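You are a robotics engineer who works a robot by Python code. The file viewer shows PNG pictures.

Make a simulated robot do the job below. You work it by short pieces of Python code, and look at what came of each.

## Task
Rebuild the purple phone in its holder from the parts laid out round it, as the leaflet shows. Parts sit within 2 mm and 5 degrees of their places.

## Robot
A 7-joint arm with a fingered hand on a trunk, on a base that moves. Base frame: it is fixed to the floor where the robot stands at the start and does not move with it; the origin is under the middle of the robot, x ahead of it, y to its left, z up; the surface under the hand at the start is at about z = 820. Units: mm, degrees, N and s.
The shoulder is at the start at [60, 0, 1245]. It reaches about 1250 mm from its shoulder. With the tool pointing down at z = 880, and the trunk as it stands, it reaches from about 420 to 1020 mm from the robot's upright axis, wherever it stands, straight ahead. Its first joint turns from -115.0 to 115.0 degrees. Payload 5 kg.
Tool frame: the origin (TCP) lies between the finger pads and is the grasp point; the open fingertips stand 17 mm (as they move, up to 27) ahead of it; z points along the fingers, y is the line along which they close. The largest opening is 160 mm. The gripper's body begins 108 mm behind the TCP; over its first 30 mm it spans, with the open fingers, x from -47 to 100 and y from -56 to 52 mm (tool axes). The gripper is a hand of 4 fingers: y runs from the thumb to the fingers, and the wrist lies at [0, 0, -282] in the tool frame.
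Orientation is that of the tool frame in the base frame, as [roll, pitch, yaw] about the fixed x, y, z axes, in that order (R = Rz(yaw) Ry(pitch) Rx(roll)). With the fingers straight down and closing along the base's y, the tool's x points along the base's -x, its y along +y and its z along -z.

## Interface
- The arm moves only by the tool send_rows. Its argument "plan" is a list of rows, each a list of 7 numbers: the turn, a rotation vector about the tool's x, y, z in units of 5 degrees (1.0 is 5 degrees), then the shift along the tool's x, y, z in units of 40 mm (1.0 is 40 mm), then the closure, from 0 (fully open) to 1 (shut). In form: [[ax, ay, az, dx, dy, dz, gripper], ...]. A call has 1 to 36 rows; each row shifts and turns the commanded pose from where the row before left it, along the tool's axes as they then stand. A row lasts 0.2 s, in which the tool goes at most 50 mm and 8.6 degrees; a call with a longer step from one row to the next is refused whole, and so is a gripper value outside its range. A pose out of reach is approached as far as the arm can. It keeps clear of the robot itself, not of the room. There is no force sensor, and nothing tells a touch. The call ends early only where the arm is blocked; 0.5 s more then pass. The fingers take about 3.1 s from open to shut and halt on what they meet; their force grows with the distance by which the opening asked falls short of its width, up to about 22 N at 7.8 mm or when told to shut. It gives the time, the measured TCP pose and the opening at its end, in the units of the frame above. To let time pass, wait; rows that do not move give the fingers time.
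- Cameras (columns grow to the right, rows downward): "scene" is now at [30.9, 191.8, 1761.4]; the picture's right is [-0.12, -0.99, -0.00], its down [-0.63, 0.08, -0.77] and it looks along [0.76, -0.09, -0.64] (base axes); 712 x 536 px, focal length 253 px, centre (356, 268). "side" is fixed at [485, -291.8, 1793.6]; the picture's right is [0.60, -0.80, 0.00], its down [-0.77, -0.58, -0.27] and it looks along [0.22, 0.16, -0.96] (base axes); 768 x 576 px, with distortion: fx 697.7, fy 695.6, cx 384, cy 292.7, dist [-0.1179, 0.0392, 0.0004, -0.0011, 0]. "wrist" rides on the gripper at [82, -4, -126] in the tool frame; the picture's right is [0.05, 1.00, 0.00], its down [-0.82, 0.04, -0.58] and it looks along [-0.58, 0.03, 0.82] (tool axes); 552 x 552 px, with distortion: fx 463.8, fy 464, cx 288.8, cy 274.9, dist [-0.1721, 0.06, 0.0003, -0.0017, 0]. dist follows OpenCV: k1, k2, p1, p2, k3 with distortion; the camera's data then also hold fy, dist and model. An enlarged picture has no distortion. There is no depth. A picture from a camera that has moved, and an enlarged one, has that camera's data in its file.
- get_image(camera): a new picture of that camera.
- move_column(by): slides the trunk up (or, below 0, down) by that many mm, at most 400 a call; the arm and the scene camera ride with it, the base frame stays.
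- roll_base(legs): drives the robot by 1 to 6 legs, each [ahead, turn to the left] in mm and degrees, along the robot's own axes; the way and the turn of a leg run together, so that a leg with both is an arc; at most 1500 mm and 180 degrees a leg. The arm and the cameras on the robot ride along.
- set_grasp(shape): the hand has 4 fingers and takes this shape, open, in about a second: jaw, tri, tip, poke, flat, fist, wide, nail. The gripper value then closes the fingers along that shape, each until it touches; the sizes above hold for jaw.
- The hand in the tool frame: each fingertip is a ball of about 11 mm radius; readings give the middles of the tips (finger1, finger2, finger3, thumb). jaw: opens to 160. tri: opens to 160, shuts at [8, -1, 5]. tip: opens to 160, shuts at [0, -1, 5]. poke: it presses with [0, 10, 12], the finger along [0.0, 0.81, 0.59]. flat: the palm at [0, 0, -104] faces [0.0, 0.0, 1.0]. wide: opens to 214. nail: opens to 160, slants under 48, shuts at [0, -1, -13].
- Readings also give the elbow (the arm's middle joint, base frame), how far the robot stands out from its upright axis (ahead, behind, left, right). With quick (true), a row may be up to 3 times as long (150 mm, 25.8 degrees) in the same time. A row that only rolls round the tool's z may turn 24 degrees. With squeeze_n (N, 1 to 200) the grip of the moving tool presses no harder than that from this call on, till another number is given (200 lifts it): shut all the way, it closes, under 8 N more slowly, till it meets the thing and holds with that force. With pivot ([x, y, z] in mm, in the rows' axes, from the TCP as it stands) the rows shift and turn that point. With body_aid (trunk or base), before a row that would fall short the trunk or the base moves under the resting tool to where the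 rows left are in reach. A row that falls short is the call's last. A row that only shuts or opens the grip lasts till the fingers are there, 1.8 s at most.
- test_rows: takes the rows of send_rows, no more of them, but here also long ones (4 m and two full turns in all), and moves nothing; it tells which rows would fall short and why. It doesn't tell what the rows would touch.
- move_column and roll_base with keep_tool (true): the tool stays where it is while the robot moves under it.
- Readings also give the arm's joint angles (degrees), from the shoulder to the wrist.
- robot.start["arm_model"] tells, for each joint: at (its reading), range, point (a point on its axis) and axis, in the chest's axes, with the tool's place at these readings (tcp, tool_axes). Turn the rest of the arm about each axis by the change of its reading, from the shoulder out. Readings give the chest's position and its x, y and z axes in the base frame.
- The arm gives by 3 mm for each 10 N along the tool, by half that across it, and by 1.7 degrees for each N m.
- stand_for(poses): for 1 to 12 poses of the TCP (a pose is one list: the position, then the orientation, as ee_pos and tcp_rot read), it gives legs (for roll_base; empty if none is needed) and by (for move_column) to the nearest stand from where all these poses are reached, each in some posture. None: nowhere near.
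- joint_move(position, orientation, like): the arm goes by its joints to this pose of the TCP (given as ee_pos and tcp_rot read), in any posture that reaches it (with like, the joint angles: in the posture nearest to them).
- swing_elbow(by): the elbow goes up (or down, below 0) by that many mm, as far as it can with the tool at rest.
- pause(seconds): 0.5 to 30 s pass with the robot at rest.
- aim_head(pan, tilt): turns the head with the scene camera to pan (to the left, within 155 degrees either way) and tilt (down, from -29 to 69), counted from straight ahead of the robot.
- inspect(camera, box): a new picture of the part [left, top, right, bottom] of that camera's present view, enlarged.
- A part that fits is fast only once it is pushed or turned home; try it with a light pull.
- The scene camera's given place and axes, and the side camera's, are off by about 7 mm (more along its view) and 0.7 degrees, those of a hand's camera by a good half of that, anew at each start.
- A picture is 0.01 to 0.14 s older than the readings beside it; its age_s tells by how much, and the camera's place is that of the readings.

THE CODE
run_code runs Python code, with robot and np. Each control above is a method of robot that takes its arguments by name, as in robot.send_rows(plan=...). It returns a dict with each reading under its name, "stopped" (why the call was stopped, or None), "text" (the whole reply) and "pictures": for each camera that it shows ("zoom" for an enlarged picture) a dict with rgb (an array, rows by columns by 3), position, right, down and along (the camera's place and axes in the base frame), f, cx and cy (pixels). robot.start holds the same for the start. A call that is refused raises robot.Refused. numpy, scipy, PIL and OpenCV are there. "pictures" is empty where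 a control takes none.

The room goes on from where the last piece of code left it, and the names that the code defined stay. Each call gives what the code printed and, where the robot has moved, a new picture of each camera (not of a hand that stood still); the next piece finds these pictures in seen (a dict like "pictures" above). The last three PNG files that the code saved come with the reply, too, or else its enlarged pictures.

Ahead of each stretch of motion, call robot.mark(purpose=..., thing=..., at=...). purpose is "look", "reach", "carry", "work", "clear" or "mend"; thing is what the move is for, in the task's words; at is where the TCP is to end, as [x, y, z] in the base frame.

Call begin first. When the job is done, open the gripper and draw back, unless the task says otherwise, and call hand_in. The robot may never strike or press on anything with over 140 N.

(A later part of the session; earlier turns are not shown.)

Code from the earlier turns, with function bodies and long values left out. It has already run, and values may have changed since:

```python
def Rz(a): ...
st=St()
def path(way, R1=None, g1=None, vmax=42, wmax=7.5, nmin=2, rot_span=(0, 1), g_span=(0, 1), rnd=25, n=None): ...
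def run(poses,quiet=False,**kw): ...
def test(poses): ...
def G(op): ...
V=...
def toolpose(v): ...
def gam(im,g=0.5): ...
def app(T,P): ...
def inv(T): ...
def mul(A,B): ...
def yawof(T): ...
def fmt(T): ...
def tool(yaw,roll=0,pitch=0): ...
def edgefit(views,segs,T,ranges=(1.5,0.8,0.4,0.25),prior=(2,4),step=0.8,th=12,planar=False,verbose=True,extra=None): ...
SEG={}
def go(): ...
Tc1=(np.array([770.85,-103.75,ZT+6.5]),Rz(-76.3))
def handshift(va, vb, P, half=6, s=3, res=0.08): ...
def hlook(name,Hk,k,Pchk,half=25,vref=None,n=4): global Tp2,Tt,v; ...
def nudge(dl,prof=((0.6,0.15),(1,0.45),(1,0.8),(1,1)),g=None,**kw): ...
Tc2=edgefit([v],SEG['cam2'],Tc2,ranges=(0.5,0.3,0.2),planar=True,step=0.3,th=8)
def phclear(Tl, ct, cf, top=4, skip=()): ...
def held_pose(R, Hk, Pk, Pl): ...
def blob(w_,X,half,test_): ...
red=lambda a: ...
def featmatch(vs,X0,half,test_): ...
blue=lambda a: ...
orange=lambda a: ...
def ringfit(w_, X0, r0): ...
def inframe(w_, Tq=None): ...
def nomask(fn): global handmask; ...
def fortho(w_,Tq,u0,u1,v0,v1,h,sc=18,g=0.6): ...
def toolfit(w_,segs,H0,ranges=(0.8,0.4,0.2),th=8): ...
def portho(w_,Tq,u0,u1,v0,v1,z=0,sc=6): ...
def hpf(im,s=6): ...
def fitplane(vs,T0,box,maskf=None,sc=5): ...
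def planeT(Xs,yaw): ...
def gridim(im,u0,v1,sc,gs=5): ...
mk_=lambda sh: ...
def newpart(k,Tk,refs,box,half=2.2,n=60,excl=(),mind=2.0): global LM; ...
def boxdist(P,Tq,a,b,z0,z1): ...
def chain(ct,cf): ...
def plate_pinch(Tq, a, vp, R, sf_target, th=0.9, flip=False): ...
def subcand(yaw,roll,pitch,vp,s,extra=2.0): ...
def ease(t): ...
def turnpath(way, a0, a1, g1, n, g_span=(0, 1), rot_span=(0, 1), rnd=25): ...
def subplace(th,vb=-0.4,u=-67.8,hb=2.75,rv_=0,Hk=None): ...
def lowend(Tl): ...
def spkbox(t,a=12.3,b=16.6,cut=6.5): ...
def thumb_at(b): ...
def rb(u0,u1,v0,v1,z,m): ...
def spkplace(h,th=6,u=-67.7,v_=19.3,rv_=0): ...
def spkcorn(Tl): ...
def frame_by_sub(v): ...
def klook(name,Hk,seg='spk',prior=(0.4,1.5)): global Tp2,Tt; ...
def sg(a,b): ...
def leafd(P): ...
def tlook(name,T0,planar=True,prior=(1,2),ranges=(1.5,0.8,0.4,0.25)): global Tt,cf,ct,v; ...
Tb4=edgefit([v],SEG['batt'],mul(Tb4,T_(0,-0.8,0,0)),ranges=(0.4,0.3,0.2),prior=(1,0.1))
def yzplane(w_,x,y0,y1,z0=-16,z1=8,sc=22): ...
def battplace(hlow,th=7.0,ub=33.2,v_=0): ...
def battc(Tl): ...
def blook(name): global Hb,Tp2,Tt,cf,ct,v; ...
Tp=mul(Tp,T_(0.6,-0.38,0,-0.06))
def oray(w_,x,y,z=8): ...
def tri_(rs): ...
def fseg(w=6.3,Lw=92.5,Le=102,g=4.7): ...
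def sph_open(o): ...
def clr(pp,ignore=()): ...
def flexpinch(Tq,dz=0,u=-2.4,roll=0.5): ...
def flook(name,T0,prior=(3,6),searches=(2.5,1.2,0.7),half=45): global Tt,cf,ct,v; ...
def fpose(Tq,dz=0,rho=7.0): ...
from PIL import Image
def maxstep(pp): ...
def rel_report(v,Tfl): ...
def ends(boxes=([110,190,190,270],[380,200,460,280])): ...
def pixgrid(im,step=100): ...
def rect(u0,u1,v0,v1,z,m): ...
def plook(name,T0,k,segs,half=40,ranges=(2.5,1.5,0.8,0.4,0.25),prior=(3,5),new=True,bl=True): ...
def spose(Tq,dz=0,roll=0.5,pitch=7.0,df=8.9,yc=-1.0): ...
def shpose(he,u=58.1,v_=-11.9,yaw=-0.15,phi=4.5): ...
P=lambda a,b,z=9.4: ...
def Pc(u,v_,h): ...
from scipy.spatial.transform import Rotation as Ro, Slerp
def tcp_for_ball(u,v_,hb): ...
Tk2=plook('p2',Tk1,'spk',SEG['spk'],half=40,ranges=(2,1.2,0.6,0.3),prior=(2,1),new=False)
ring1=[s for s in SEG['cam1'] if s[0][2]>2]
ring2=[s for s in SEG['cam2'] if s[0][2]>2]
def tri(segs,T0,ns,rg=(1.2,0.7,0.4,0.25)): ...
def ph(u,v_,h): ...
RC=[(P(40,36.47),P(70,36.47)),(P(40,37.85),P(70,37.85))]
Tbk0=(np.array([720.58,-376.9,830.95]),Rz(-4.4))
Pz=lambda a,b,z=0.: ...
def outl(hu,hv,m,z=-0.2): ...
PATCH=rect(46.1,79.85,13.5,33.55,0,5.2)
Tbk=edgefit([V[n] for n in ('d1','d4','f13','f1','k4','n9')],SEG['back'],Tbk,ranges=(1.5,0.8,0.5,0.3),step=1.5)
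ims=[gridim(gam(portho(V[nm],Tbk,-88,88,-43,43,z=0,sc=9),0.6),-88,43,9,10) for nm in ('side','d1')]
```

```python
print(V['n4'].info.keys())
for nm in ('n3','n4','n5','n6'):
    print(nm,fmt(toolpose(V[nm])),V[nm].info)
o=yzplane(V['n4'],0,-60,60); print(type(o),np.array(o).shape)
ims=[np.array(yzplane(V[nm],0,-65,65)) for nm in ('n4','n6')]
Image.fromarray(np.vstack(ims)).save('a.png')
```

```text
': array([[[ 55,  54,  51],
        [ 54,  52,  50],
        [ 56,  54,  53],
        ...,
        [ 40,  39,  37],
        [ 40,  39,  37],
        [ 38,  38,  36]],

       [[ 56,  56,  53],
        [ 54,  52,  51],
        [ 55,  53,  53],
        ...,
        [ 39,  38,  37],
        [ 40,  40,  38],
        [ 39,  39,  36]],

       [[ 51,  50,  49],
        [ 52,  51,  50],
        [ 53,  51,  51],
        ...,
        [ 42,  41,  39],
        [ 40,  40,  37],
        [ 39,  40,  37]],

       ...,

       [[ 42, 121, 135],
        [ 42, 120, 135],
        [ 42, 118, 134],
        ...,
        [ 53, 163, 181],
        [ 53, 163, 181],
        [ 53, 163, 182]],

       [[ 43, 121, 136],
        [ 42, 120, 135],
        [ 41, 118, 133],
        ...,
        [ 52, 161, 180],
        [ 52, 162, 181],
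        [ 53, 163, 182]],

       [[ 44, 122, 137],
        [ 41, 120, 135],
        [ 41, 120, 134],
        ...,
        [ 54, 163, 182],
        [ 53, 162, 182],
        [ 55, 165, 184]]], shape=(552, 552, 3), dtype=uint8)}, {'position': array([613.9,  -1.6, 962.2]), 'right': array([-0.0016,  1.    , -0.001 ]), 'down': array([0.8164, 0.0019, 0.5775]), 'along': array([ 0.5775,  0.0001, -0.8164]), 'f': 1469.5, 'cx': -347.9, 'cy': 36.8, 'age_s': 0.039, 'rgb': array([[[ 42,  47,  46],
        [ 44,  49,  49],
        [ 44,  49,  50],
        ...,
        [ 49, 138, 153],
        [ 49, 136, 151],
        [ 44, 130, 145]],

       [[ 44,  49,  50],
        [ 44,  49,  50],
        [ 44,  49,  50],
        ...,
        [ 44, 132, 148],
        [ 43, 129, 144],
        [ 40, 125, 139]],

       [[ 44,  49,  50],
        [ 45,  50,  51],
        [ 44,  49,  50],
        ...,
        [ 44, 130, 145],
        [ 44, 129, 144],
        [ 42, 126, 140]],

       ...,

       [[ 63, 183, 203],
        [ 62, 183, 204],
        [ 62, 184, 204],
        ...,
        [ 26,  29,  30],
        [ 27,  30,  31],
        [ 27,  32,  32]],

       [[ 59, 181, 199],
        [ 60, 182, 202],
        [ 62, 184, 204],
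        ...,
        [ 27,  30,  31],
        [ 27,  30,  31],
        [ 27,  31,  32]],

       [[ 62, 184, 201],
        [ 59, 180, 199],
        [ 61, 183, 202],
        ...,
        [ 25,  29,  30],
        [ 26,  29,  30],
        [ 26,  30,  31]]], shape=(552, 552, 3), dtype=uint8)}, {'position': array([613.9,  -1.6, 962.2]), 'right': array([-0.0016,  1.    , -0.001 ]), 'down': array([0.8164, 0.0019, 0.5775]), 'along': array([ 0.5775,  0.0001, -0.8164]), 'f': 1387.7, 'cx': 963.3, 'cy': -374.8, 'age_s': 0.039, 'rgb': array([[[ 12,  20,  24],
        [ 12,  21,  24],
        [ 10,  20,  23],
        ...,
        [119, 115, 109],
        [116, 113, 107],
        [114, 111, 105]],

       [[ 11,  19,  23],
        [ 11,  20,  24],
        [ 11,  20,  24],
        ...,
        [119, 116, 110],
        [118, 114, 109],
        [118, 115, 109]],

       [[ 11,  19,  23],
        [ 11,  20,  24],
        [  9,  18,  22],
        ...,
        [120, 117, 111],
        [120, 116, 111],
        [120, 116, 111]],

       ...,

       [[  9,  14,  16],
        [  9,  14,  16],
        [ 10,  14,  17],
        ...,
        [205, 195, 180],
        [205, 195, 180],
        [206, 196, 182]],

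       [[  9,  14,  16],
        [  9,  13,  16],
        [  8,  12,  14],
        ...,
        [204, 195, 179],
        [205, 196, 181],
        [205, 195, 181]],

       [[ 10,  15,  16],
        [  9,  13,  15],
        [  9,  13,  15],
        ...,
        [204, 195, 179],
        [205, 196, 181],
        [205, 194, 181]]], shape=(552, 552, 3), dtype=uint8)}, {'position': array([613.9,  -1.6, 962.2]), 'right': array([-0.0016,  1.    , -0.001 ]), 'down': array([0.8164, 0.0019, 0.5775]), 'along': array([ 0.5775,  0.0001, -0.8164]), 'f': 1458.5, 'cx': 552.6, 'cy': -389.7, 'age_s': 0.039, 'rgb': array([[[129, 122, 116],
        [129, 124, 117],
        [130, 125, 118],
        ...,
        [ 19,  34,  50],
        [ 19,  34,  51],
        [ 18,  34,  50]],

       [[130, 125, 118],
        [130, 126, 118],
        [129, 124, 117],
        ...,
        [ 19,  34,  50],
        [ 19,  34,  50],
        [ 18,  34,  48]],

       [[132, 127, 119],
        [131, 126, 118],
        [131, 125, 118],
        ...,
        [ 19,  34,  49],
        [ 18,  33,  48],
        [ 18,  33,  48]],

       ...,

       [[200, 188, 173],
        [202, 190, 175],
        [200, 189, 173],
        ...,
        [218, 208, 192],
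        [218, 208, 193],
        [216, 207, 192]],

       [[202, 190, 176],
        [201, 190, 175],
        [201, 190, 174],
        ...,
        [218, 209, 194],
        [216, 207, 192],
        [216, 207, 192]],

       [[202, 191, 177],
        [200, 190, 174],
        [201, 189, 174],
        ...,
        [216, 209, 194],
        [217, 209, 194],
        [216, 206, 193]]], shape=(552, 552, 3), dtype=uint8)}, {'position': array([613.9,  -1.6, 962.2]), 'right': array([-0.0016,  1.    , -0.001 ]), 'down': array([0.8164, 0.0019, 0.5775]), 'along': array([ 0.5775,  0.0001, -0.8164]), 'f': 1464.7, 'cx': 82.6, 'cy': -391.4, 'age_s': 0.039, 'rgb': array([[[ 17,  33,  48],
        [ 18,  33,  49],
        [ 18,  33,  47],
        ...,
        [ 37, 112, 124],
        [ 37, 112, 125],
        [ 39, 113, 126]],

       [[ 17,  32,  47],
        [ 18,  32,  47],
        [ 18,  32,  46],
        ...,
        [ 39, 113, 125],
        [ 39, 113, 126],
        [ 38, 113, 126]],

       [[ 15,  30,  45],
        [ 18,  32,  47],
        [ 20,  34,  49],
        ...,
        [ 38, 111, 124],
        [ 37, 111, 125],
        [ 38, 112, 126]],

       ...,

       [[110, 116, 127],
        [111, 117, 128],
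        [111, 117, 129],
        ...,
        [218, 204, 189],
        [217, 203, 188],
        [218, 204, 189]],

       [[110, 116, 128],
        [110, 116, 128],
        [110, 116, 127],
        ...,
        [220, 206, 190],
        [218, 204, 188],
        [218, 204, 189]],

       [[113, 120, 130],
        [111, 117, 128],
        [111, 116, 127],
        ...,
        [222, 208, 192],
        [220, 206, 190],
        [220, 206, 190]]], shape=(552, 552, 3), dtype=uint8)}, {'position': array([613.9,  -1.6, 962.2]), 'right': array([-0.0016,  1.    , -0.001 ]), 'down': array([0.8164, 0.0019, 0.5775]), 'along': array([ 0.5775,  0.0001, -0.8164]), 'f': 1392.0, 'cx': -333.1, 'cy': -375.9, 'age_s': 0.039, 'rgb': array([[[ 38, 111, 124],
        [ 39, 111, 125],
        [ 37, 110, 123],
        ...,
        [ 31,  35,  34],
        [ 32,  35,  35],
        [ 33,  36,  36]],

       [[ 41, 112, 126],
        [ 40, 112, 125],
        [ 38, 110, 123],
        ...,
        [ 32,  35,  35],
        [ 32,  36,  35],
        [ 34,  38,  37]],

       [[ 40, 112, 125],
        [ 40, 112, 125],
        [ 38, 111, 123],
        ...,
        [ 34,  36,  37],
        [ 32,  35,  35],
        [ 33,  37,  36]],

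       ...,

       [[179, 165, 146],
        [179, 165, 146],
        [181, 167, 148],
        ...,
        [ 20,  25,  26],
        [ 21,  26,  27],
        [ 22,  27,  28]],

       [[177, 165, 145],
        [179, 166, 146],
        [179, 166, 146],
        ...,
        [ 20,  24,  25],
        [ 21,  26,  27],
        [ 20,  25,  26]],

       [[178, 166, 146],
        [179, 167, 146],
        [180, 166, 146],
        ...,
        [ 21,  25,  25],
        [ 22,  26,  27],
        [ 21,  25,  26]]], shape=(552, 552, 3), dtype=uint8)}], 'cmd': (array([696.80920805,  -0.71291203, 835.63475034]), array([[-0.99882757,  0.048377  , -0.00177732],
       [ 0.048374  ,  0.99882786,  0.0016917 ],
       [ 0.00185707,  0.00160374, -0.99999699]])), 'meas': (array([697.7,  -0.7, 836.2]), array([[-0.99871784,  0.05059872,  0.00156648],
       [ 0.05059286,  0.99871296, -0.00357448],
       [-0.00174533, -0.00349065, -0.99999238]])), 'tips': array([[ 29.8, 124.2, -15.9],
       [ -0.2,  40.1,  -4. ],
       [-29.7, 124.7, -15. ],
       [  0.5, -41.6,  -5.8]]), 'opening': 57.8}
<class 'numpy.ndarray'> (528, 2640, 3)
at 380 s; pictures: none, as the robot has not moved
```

```python
for nm in ('n2','n3','n4','n5','n6','n7','n8','t5','t6','t7','f20'):
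    i=V[nm].info; print(nm,i['opening'],i['tips'][[1,3]].tolist(),i['tips'][0].tolist(),'tcp',toolpose(V[nm])[0].round(1))
ims=[np.array(yzplane(V[nm],0,a,b)) for nm in ('n4','n6') for a,b in ((-62,-22),(22,62))]
print(ims[0].shape)
Image.fromarray(np.vstack([np.hstack(ims[:2]),np.hstack(ims[2:])])).save('a.png')
```

```text
n2 71.5 [[-0.1, 47.3, 5.8], [-0.5, -48.3, 4.3]] [30.4, 125.7, -14.6] tcp [674.8   0.2 872.2]
n3 60.4 [[-0.5, 35.6, -3.1], [0.1, -40.6, -4.2]] [29.3, 118.9, -9.3] tcp [674.8   0.2 872.2]
n4 61.5 [[0.2, 40.8, -0.6], [-0.2, -43.1, -3.0]] [30.3, 125.1, -15.0] tcp [697.2   0.2 844. ]
n5 57.8 [[-0.2, 40.1, -4.0], [0.5, -41.6, -5.8]] [29.8, 124.2, -15.9] tcp [697.   -0.1 839. ]
n6 57.8 [[-0.2, 40.1, -4.0], [0.5, -41.6, -5.8]] [29.8, 124.2, -15.9] tcp [696.7  -0.8 836.1]
n7 57.1 [[0.0, 40.8, -2.8], [0.4, -40.7, -7.6]] [30.0, 122.4, -13.0] tcp [696.7  -0.8 835.7]
n8 57.9 [[0.0, 38.4, -3.6], [-0.5, -40.6, -7.5]] [29.7, 101.0, 1.9] tcp [697.   -0.7 842.2]
t5 51.8 [[-0.6, 34.8, -9.2], [-0.1, -37.7, -10.2]] [29.8, 122.0, -11.8] tcp [ 823.6 -108.3  840.8]
t6 51.7 [[0.3, 35.7, -8.4], [0.0, -37.5, -10.9]] [30.0, 122.6, -13.8] tcp [ 823.7 -107.6  833.3]
t7 50.3 [[0.6, 34.9, -9.5], [-0.2, -38.2, -11.6]] [30.6, 107.8, -2.5] tcp [ 823.8 -107.6  833.8]
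f20 79.0 [[0.3, 50.4, 6.8], [0.2, -52.5, 4.0]] [29.6, 123.8, -13.8] tcp [ 627.1 -174.8  890.5]
(528, 880, 3)
at 380 s; pictures: a.png
```

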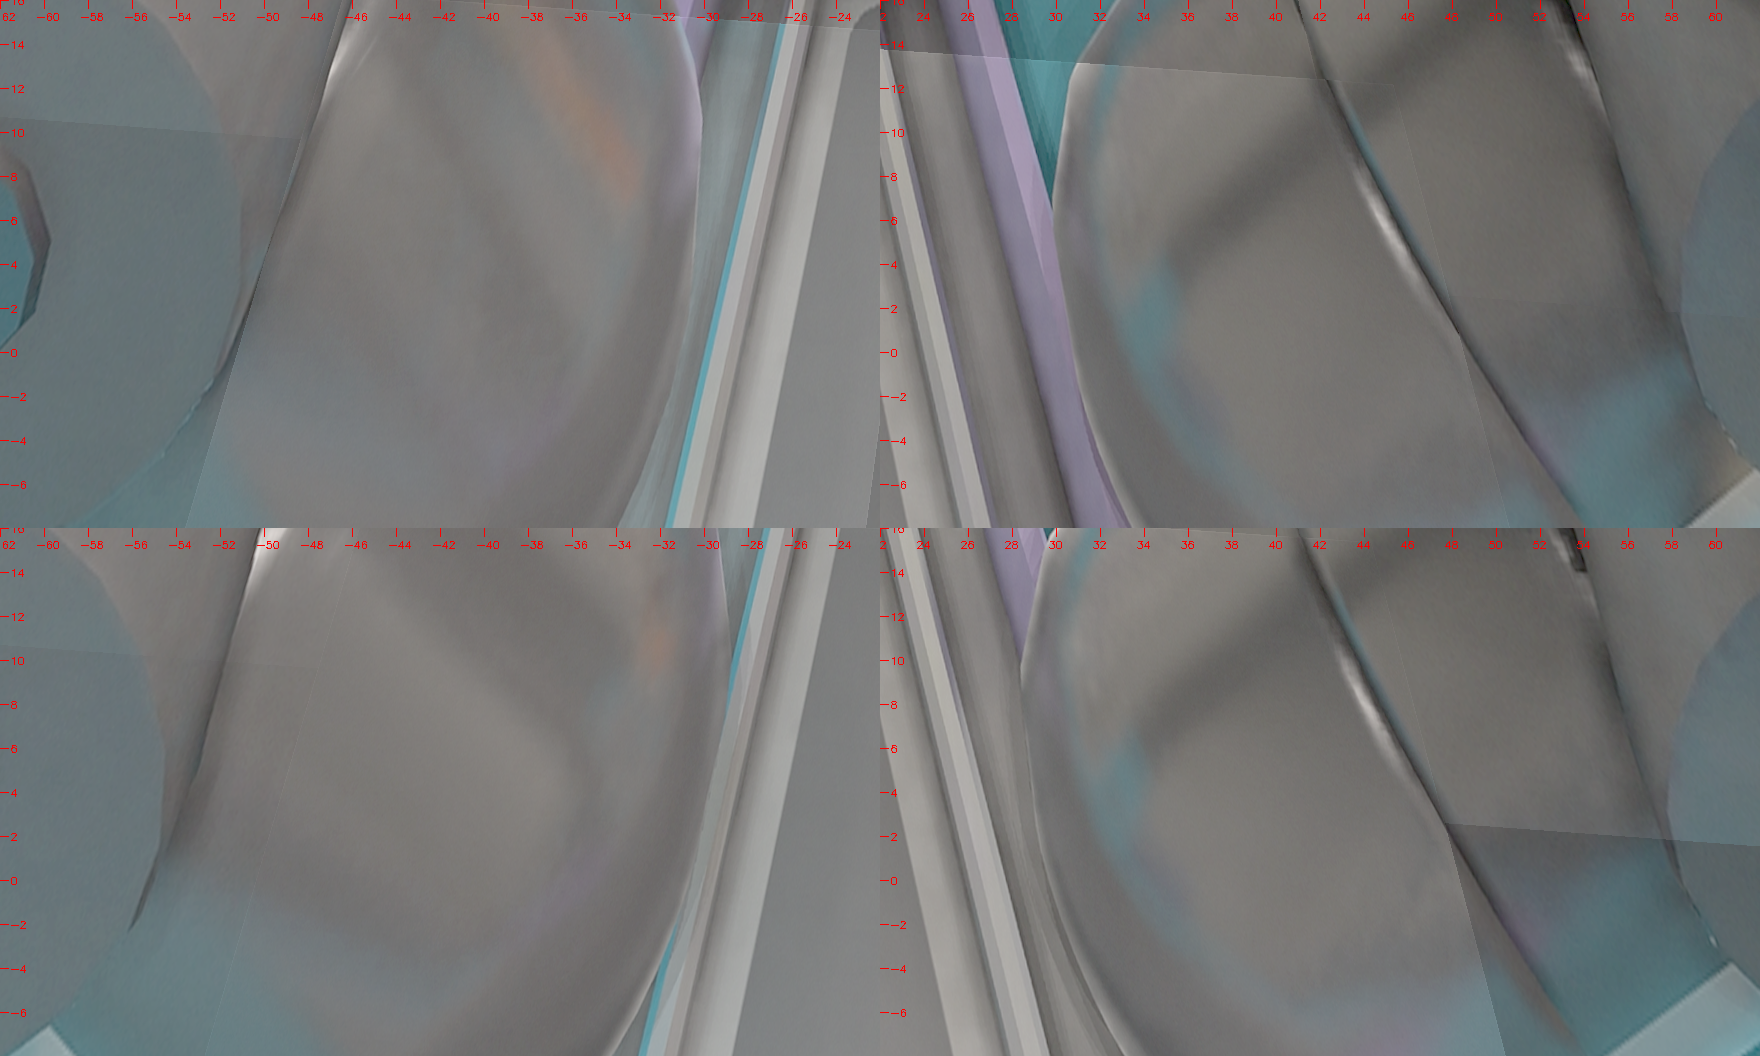

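```python
robot.mark(purpose='clear',thing='speaker',at=[float(x) for x in st.p+[4,-14,36]])
p0=st.p.copy(); R1=tool(-4.3,-0.5,1.0)
sl=Slerp([0,1],Ro.from_matrix([st.R,R1]))
pp=[(p0+np.array(d),sl(a).as_matrix(),G(o)) for d,a,o in (((0,0,5),0,40),((0,0,12),0.1,40),((0.5,-2,21),0.4,46),((2,-7,30),0.8,54),((4,-14,36),1,60),((4,-14,36),1,60))]
r=run(pp)
Tk3=plook('p3',Tk2,'spk',SEG['spk'],half=40,ranges=(2,1.2,0.6,0.3),prior=(2,1))
RIMA=[(P(-70,-36.47),P(65,-36.47)),(P(-70,36.47),P(-50,36.47)),(P(-70,37.85),P(-50,37.85)),(P(-80.45,-27),P(-80.45,27)),(P(-81.8,-27),P(-81.8,27))]
for nm in ('p2','p3'):
    To=edgefit([V[nm]],RIMA,mul(Tp,(np.array([0,0,0.45]),np.eye(3))),ranges=(1.0,0.6,0.4,0.25),planar=True); print(nm,fmt(mul(inv(Tp),To)))
    print(fmt(mul(inv(Tp),frame_by_sub(V[nm]))))
```

```text
t 382.1 stop None pos [ 668.9 -164.3  884.5] d [-0.22  1.38  0.27] drot [0.02 0.3  0.21] open 59.3 
 tips [[29.8, 124.1, -15.3], [0.0, 41.6, -2.6], [-30.4, 123.8, -15.3], [0.5, -44.1, -3.2]] J [19.0, 46.4, 5.3, 107.0, -9.5, 28.3, -92.8]
  n=37 good=23 med=0.076 sd [0.03 0.03 0.03 0.02 0.02 0.01]
  p3 tool [ 669.09 -165.38  885.56] | -meas [ 0.19 -1.08  1.06] [ 0.06 -0.    0.05] | -cmd [-0.03  0.3   1.33] [0.08 0.3  0.26]
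  edgefit n [96] inl [96] sd [0.2  0.11 0.4  0.47 0.42 0.2 ]
spk [ 668.   -120.51  852.93] rpy [  0.03  -0.03 -94.67] tool in part [44.65  4.75 32.61] rpy [-179.59   -1.33  -89.38]
  in phone [-67.36  20.24   6.75] rpy [ 0.03 -0.03 -0.76]
  thumb [  0.   -44.57  -3.41] read [  0.5 -44.1  -3.2] finger [ 0.   41.05 -2.23] read [ 0.  41.6 -2.6]
  balls in part: thumb [89.19  5.32 36.33] finger [ 3.59  4.36 34.54]
  edgefit n [263] inl [238] sd [0.01 0.01 2.   4.   4.   0.01]
p2 [0.48 0.36 0.45] rpy [0.   0.   0.01]
  n=30 good=29 med=0.038 sd [0.04 0.03 0.12 0.13 0.13 0.05]
[ 0.76 -0.19  0.03] rpy [-0.04 -0.04 -0.18]
  edgefit n [331] inl [301] sd [0.01 0.01 2.   4.   4.   0.01]
p3 [0.46 0.36 0.45] rpy [0.   0.   0.02]
  n=30 good=28 med=0.043 sd [0.03 0.04 0.13 0.13 0.13 0.05]
[ 0.69 -0.22 -0.1 ] rpy [-0.    0.01 -0.2 ]
at 382 s; pictures: scene, wrist, side, a.png
```

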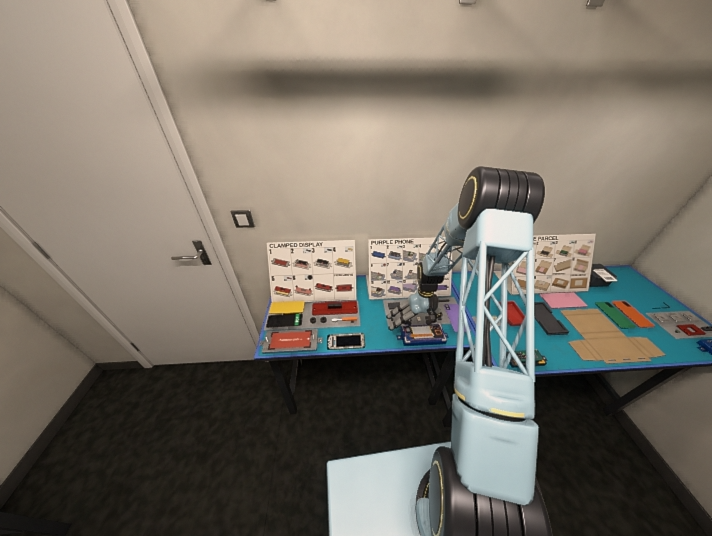

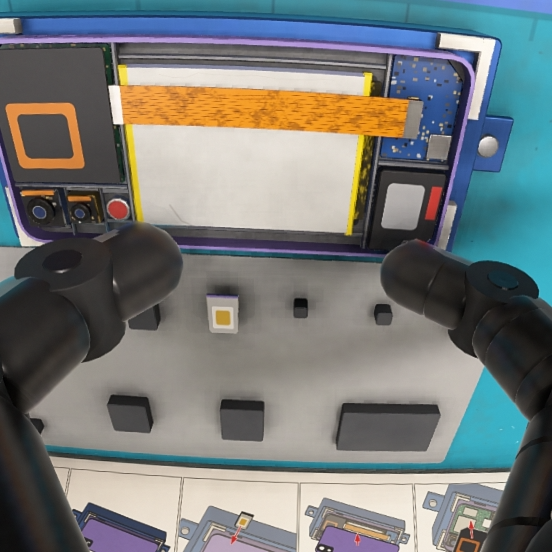

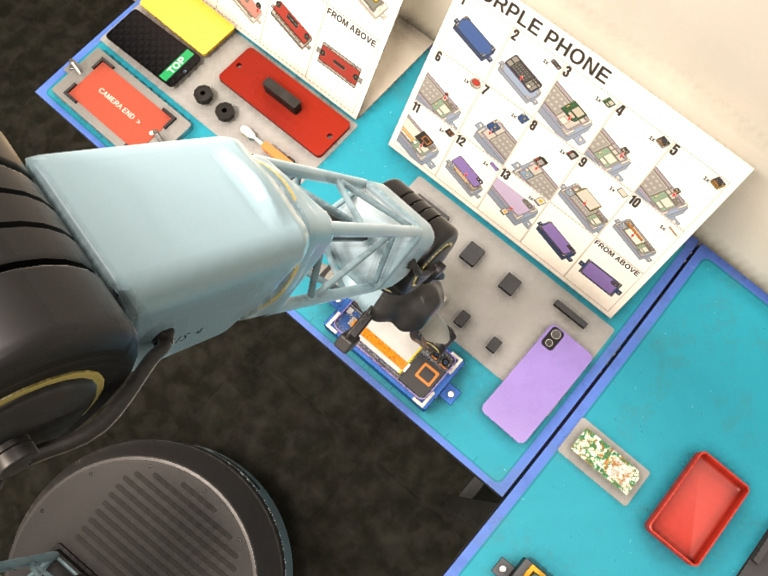

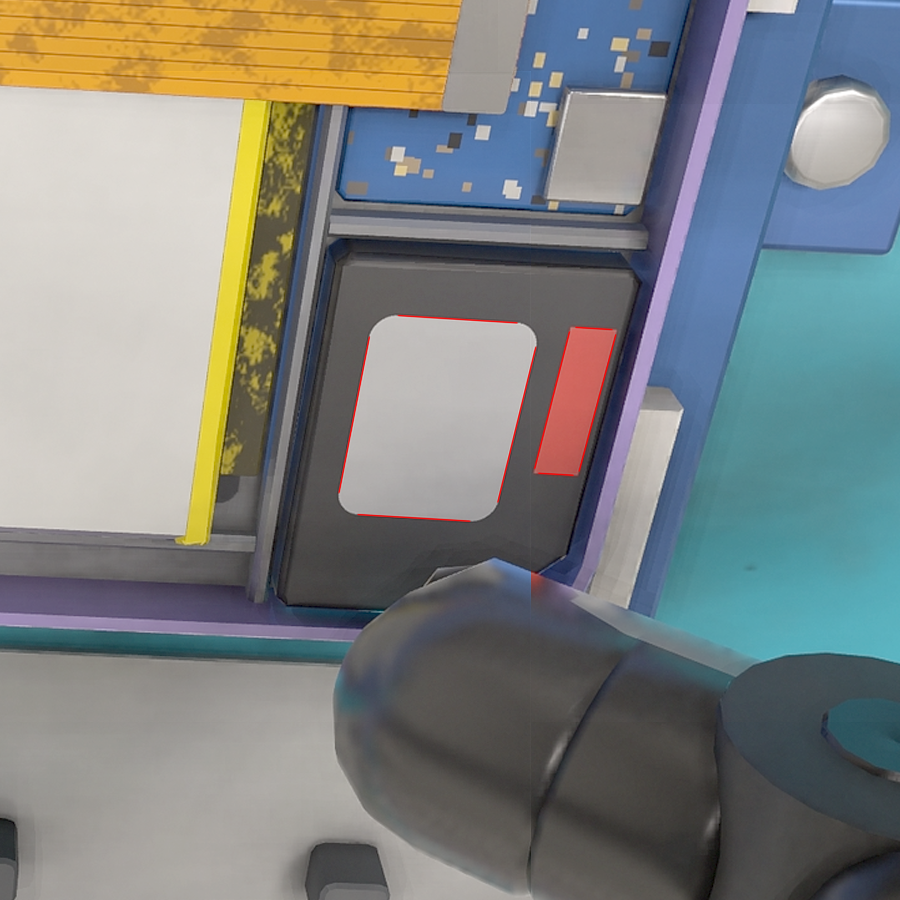

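```python
for nm in ('t14','f18','f20','p1','p2','p3'):
    T=edgefit([V[nm]],SEG['batt'],ph(-8.2,0.3,7.2),ranges=(1.5,0.8,0.5,0.3),prior=(2,2),verbose=False); print(nm,fmt(mul(inv(Tp),T)))
for ns in (('f20','p3'),('f20','p1')):
    T=edgefit([V[n] for n in ns],SEG['batt'],ph(-8.2,0.3,7.2),ranges=(1.5,0.8,0.5,0.3),prior=(2,2)); print(ns,fmt(mul(inv(Tp),T)))
for nm in ('t3','t4','t5','t6'):
    T=edgefit([V[nm]],SEG['batt'],Tb4,ranges=(1.5,0.8,0.5,0.3),prior=(2,2),verbose=False); print(nm,fmt(T))
for nm,segs,T0_ in (('cam1',ring1,ph(70.9,23.9,8.4)),('cam2',ring2,ph(54.8,24,8.2))):
    for ns in (('p3',),('h10',)):
        T=edgefit([V[n] for n in ns],segs,T0_,ranges=(1.2,0.7,0.4,0.25),prior=(3,0.05),step=0.4,verbose=False,planar=True); print(nm,ns,mul(inv(Tp),T)[0].round(2))
ims=[gridim(gam(portho(V[nm],Tp,-60,42,-42,42,z=7.2,sc=8.5),0.7),-60,42,8.5,5) for nm in ('f20','p3')]
Image.fromarray(np.hstack(ims)).save('a.png')
```

```text
t14 [-7.58  0.42  6.98] rpy [-0.12 -0.02 -0.12]
f18 [-7.41  0.09  6.95] rpy [ 1.3  -0.   -0.21]
f20 [-7.86  1.45 10.21] rpy [ 2.84  0.1  -0.12]
p1 [-8.62  0.26  8.89] rpy [-1.1  -2.61 -0.48]
p2 [-8.54  0.43  8.58] rpy [-0.73 -2.62 -0.61]
p3 [-7.95 -0.05 10.46] rpy [-3.43  0.09  0.04]
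  edgefit n [463, 521] inl [360, 398] sd [0.01 0.01 0.02 0.04 0.03 0.02]
('f20', 'p3') [-6.93  0.56  7.99] rpy [-1.   -0.02 -0.03]
  edgefit n [426, 380] inl [345, 273] sd [0.01 0.01 0.02 0.06 0.04 0.02]
('f20', 'p1') [-8.56  0.51  7.91] rpy [-0.94 -0.18  0.  ]
t3 [ 824.65 -108.29  834.9 ] rpy [  -0.21    0.19 -140.49]
t4 [ 824.82 -108.37  834.74] rpy [  -0.06   -0.14 -140.07]
t5 [ 824.75 -108.23  834.44] rpy [  -0.07    0.11 -140.14]
t6 [ 824.97 -107.98  834.33] rpy [  -0.17   -0.04 -140.11]
cam1 ('p3',) [70.49 23.62  8.4 ]
cam1 ('h10',) [70.65 23.6   8.4 ]
cam2 ('p3',) [54.44 23.9   8.2 ]
cam2 ('h10',) [54.49 23.85  8.2 ]
at 382 s; pictures: a.png
```

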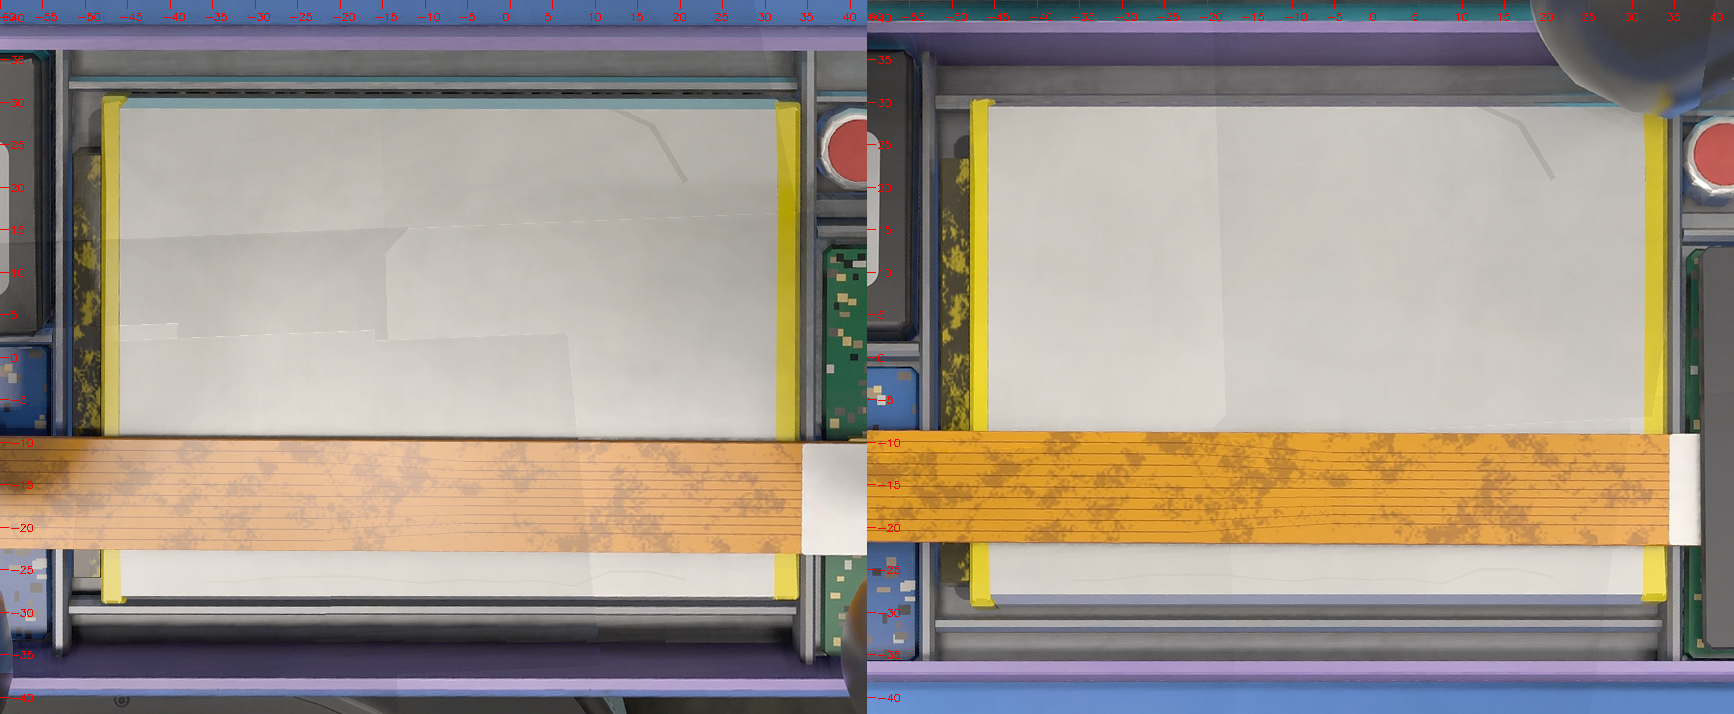

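```python
Tfr=mul(Tp,(np.array([0.3,0.25,0]),np.eye(3)))
SEG['back']=outl(81.8,37.85,10)+rect(45.8,79.35,13.5,33.55,0,5.2)
def bpose(Tq,h,roll=0.7,pitch=0,u=-0.3,yc=-0.6):
    R=Tq[1]@tool(0,roll,pitch); Rl=Tq[1].T@R
    p=np.array([u,0,0])-Rl@np.array([0,yc,7.0]); p[2]=h
    return app(Tq,p),R
Tbk=(np.array([720.5,-377.7,831.35]),Rz(-4.75))
Tw=bpose(Tbk,13.0); print(fmt(Tw))
pc=Tw[0]+np.array([0.2,0.2,-1.0])
p0=st.p.copy()
pp=path([np.array([700,-270,888.]),pc+[0,8,36],pc],Tw[1],G(59.4),n=12,g_span=(0.2,0.3),rnd=25)
print(maxstep(pp),clr(pp,ignore=('back',)))
hmin=[]
for q in pp:
    for sx in (-30,30):
        s=app((q[0],q[1]),np.array([sx,124,-15.])); l=app(inv(Tp),s)
        hmin.append(np.linalg.norm(np.maximum([abs(l[0])-91,abs(l[1])-43.2,l[2]-4.7],0))-11)
print(np.round(min(hmin),1)); t=test(pp)
```

```text
[ 720.24 -377.16  844.35] rpy [179.3    0.   175.25]
(np.float64(29.95962317036924), np.float64(0.2013736050556224)) [(np.float64(9.8), 'sp', 'brk', 11), (np.float64(12.0), 'sp', 'holder', 11), (np.float64(12.7), 'sp', 'frame', 11), (np.float64(13.7), 't', 'mat', 11), (np.float64(14.2), 'f', 'mat', 11), (np.float64(20.1), 'f', 'frame', 0)]
9.7
every row is in reach
fingertips at the last pose, as now bent (base frame): [[701.0, -251.0, 861.0], [724.0, -336.0, 848.0], [761.0, -256.0, 861.0], [717.0, -421.0, 848.0]]
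at 382 s; pictures: scene, wrist, side
```

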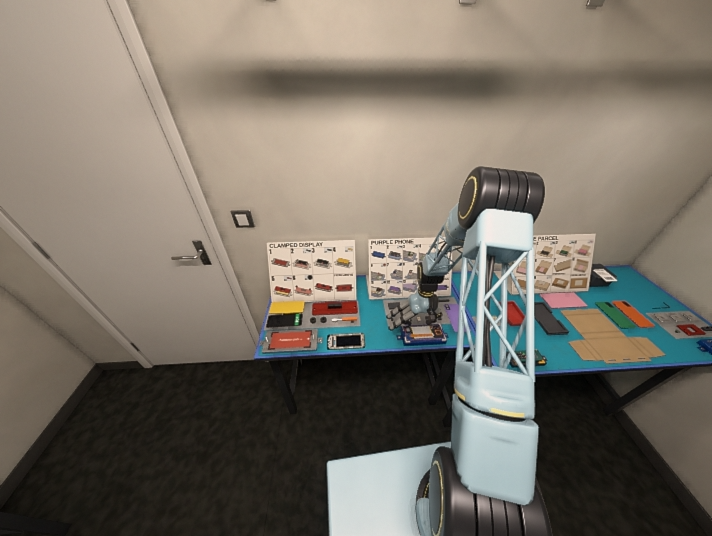

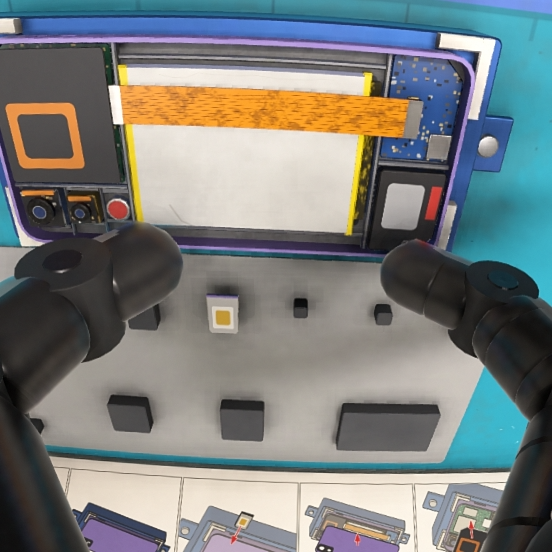

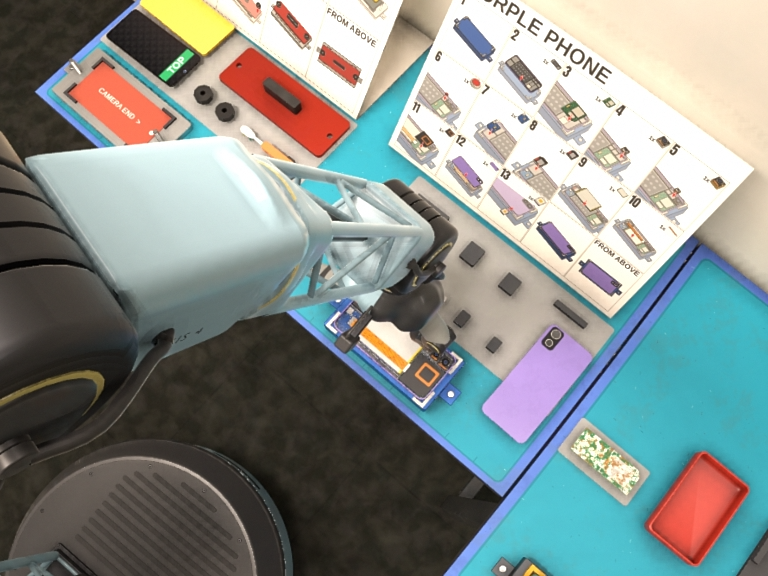

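```python
robot.mark(purpose='reach',thing='back cover',at=[float(x) for x in bpose(Tbk,6.5)[0]])
pp=[(q[0],q[1],G(60) if i<2 else G(59.3)) for i,q in enumerate(pp)]
r=run(pp,squeeze_n=5.5)
Tc_1=plook('g1',Tbk,'back',SEG['back'],half=85,ranges=(1.5,0.8,0.5,0.3),prior=(2,1))
```

```text
t 385.0 stop None pos [ 721.5 -377.6  842.7] d [ 1.06 -0.64 -0.65] drot [0.12 0.19 0.35] open 60.2 
 tips [[29.8, 124.1, -15.3], [0.0, 41.6, -2.6], [-30.4, 123.8, -15.3], [-0.3, -42.7, -4.0]] J [35.1, 59.3, 8.0, 83.7, -10.2, 38.3, -108.4]
  n=24 good=20 med=0.026 sd [0.02 0.02 0.08 0.06 0.05 0.01]
  g1 tool [ 721.84 -376.76  843.45] | -meas [0.34 0.84 0.75] [-0.05  0.01 -0.11] | -cmd [1.4 0.2 0.1] [0.07 0.2  0.24]
  edgefit n [445] inl [384] sd [0.07 0.01 0.03 0.06 0.03 0.01]
back [ 720.99 -377.6   830.68] rpy [ 0.05 -0.06 -4.86] tool in part [ 0.79  0.91 12.77] rpy [ 179.3    -0.27 -179.65]
  in phone [185.51  90.64 -15.5 ] rpy [ 0.05 -0.06 89.05]
  thumb [  0.   -43.2   -4.67] read [ -0.3 -42.7  -4. ] finger [ 0.   41.08 -2.45] read [ 0.  41.6 -2.6]
  balls in part: thumb [  1.08 -42.34  16.91] finger [ 0.56 41.96 15.73]
at 385 s; pictures: scene, wrist, side, a.png
```

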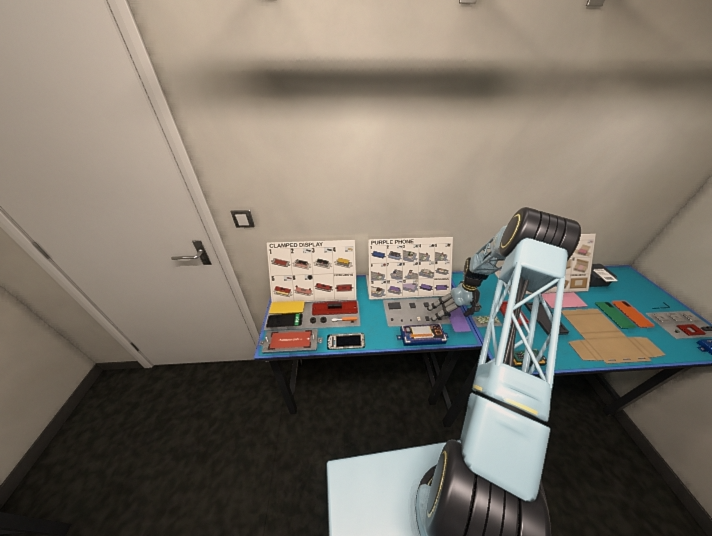

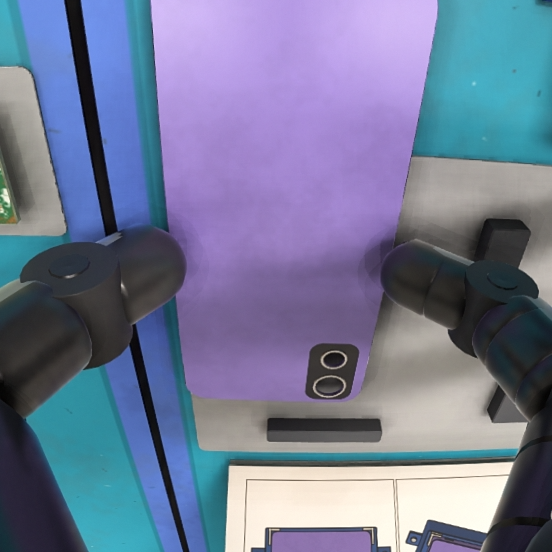

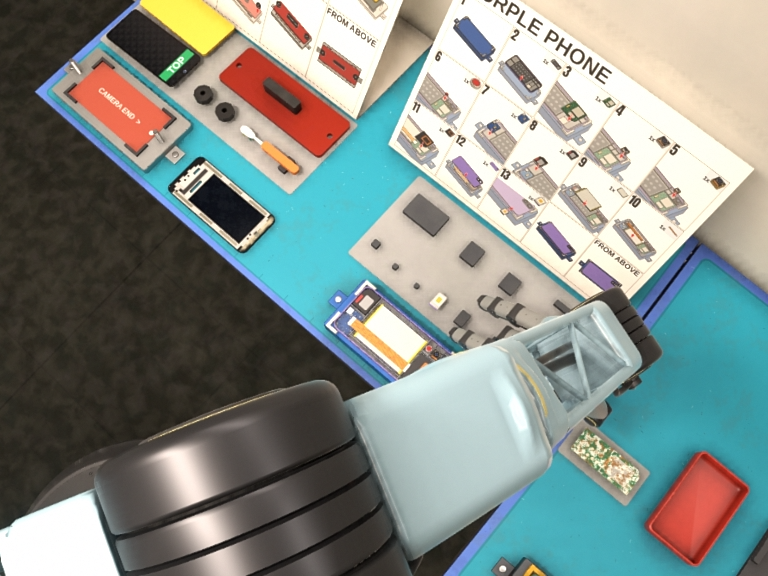

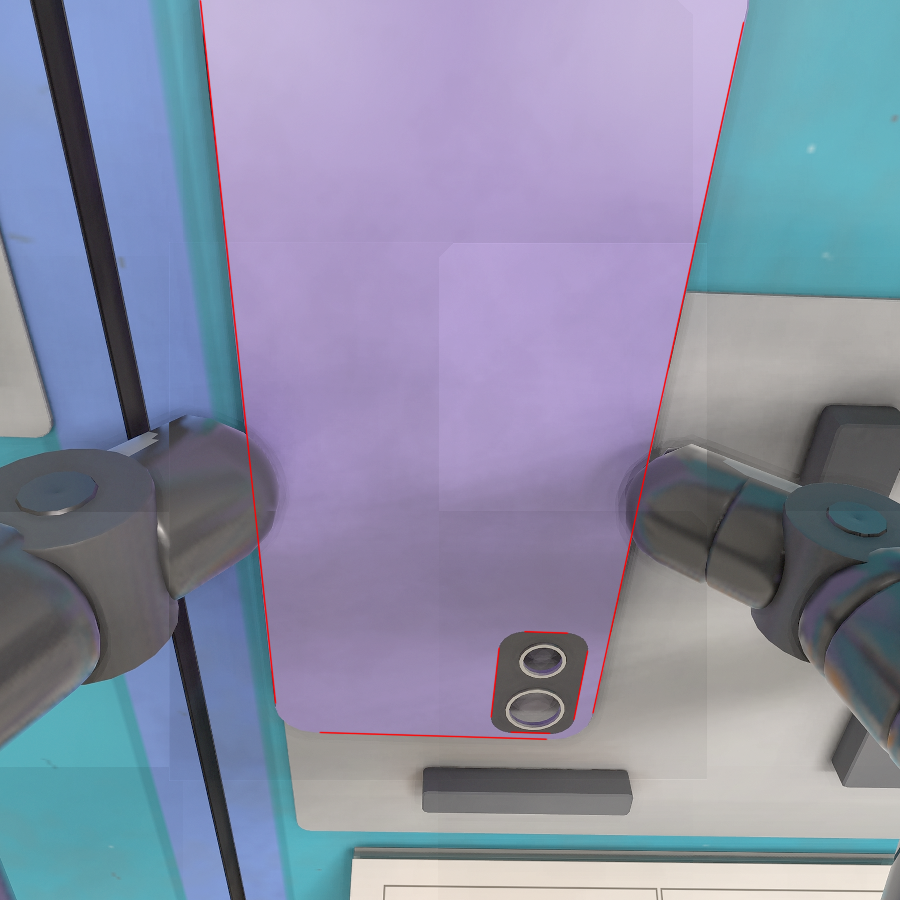

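```python
PT=rect(45.8,79.35,13.5,33.55,0,5.2)
for ns in (('g1','f13'),('g1','f7'),('g1','d1'),('f13','k4'),('g1','f13','f7','d1','f1')):
    T=edgefit([V[n] for n in ns],PT,Tbk,ranges=(1.5,0.8,0.5,0.3),prior=(2,0.02),step=0.5,verbose=False); print(ns,fmt(T))
ims=[gridim(gam(portho(V['g1'],Tbk,-60,88,-43,43,z=0,sc=11),0.6),-60,43,11,5)]
Image.fromarray(np.vstack(ims)).save('a.png')
```

```text
('g1', 'f13') [ 720.58 -377.75  831.26] rpy [-0.   -0.   -4.76]
('g1', 'f7') [ 720.5  -377.73  831.34] rpy [-0.   -0.   -4.75]
('g1', 'd1') [ 720.5  -377.76  831.33] rpy [-0.   -0.   -4.76]
('f13', 'k4') [ 720.6  -377.75  831.29] rpy [-0.    0.   -4.75]
('g1', 'f13', 'f7', 'd1', 'f1') [ 720.52 -377.73  831.36] rpy [-0.    0.01 -4.76]
at 385 s; pictures: a.png
```

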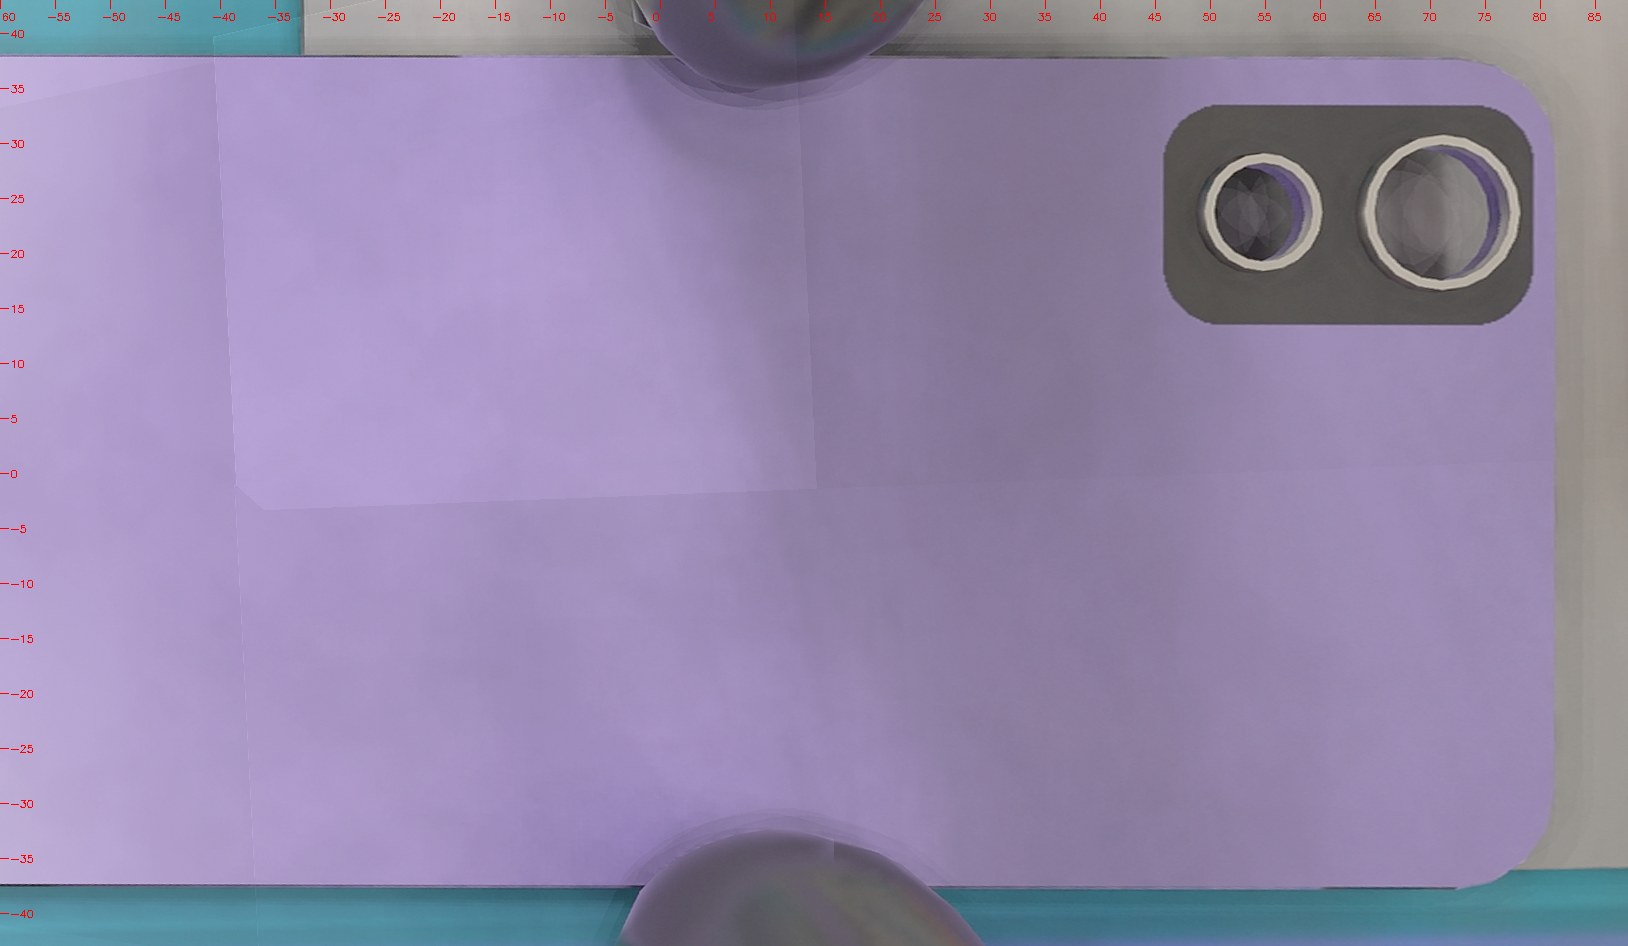

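```python
SEG['back']=outl(81.7,37.72,10)+rect(45.8,79.35,13.43,33.48,0.08,5.2)
T=edgefit([V['g1']],SEG['back'],Tbk,ranges=(1.0,0.5,0.3),prior=(2,1)); print(fmt(T)); Tbk=(np.array([T[0][0],T[0][1],831.25]),Rz(yawof(T)))
p0=st.p.copy(); lat=np.array([-0.7,-0.4,0])
pp=[(p0+lat*a+[0,0,-h],st.R,st.g) for a,h in ((0.7,1.6),(1,4),(1,5.6),(1,6.3))]
r=run(pp)
def glook(name,T0): return plook(name,T0,'back',SEG['back'],half=60,ranges=(2.0,1.2,0.6,0.3),prior=(2,2))
Tc_2=glook('g2',Tbk)
```

```text
edgefit n [445] inl [405] sd [0.07 0.01 0.03 0.06 0.03 0.01]
[ 720.58 -377.57  831.12] rpy [-0.01 -0.04 -4.87]
t 386.0 stop None pos [ 721.1 -378.   837.8] d [ 1.36 -0.64  0.75] drot [0.02 0.2  0.35] open 60.2 
 tips [[29.8, 124.1, -15.3], [0.0, 41.6, -2.6], [-30.4, 123.8, -15.3], [-0.3, -42.7, -4.0]] J [35.1, 59.7, 8.0, 83.7, -10.3, 37.8, -108.4]
  n=22 good=16 med=0.056 sd [0.03 0.03 0.1  0.1  0.08 0.02]
  g2 tool [ 721.02 -376.83  838.32] | -meas [-0.08  1.17  0.52] [-0.14 -0.03 -0.17] | -cmd [1.27 0.53 1.27] [-0.13  0.17  0.17]
  edgefit n [439] inl [391] sd [0.07 0.01 0.03 0.06 0.03 0.01]
back [ 720.54 -377.45  831.08] rpy [ 0.28 -0.01 -4.97] tool in part [0.42 0.69 7.24] rpy [ 179.72   -0.17 -179.61]
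  in phone [185.4   90.18 -15.1 ] rpy [ 0.28 -0.01 88.94]
  thumb [  0.   -43.13  -4.63] read [ -0.3 -42.7  -4. ] finger [ 0.   41.12 -2.22] read [ 0.  41.6 -2.6]
  balls in part: thumb [  0.73 -42.46  11.65] finger [ 0.15 41.8   9.65]
at 386 s; pictures: scene, wrist, side, a.png
```

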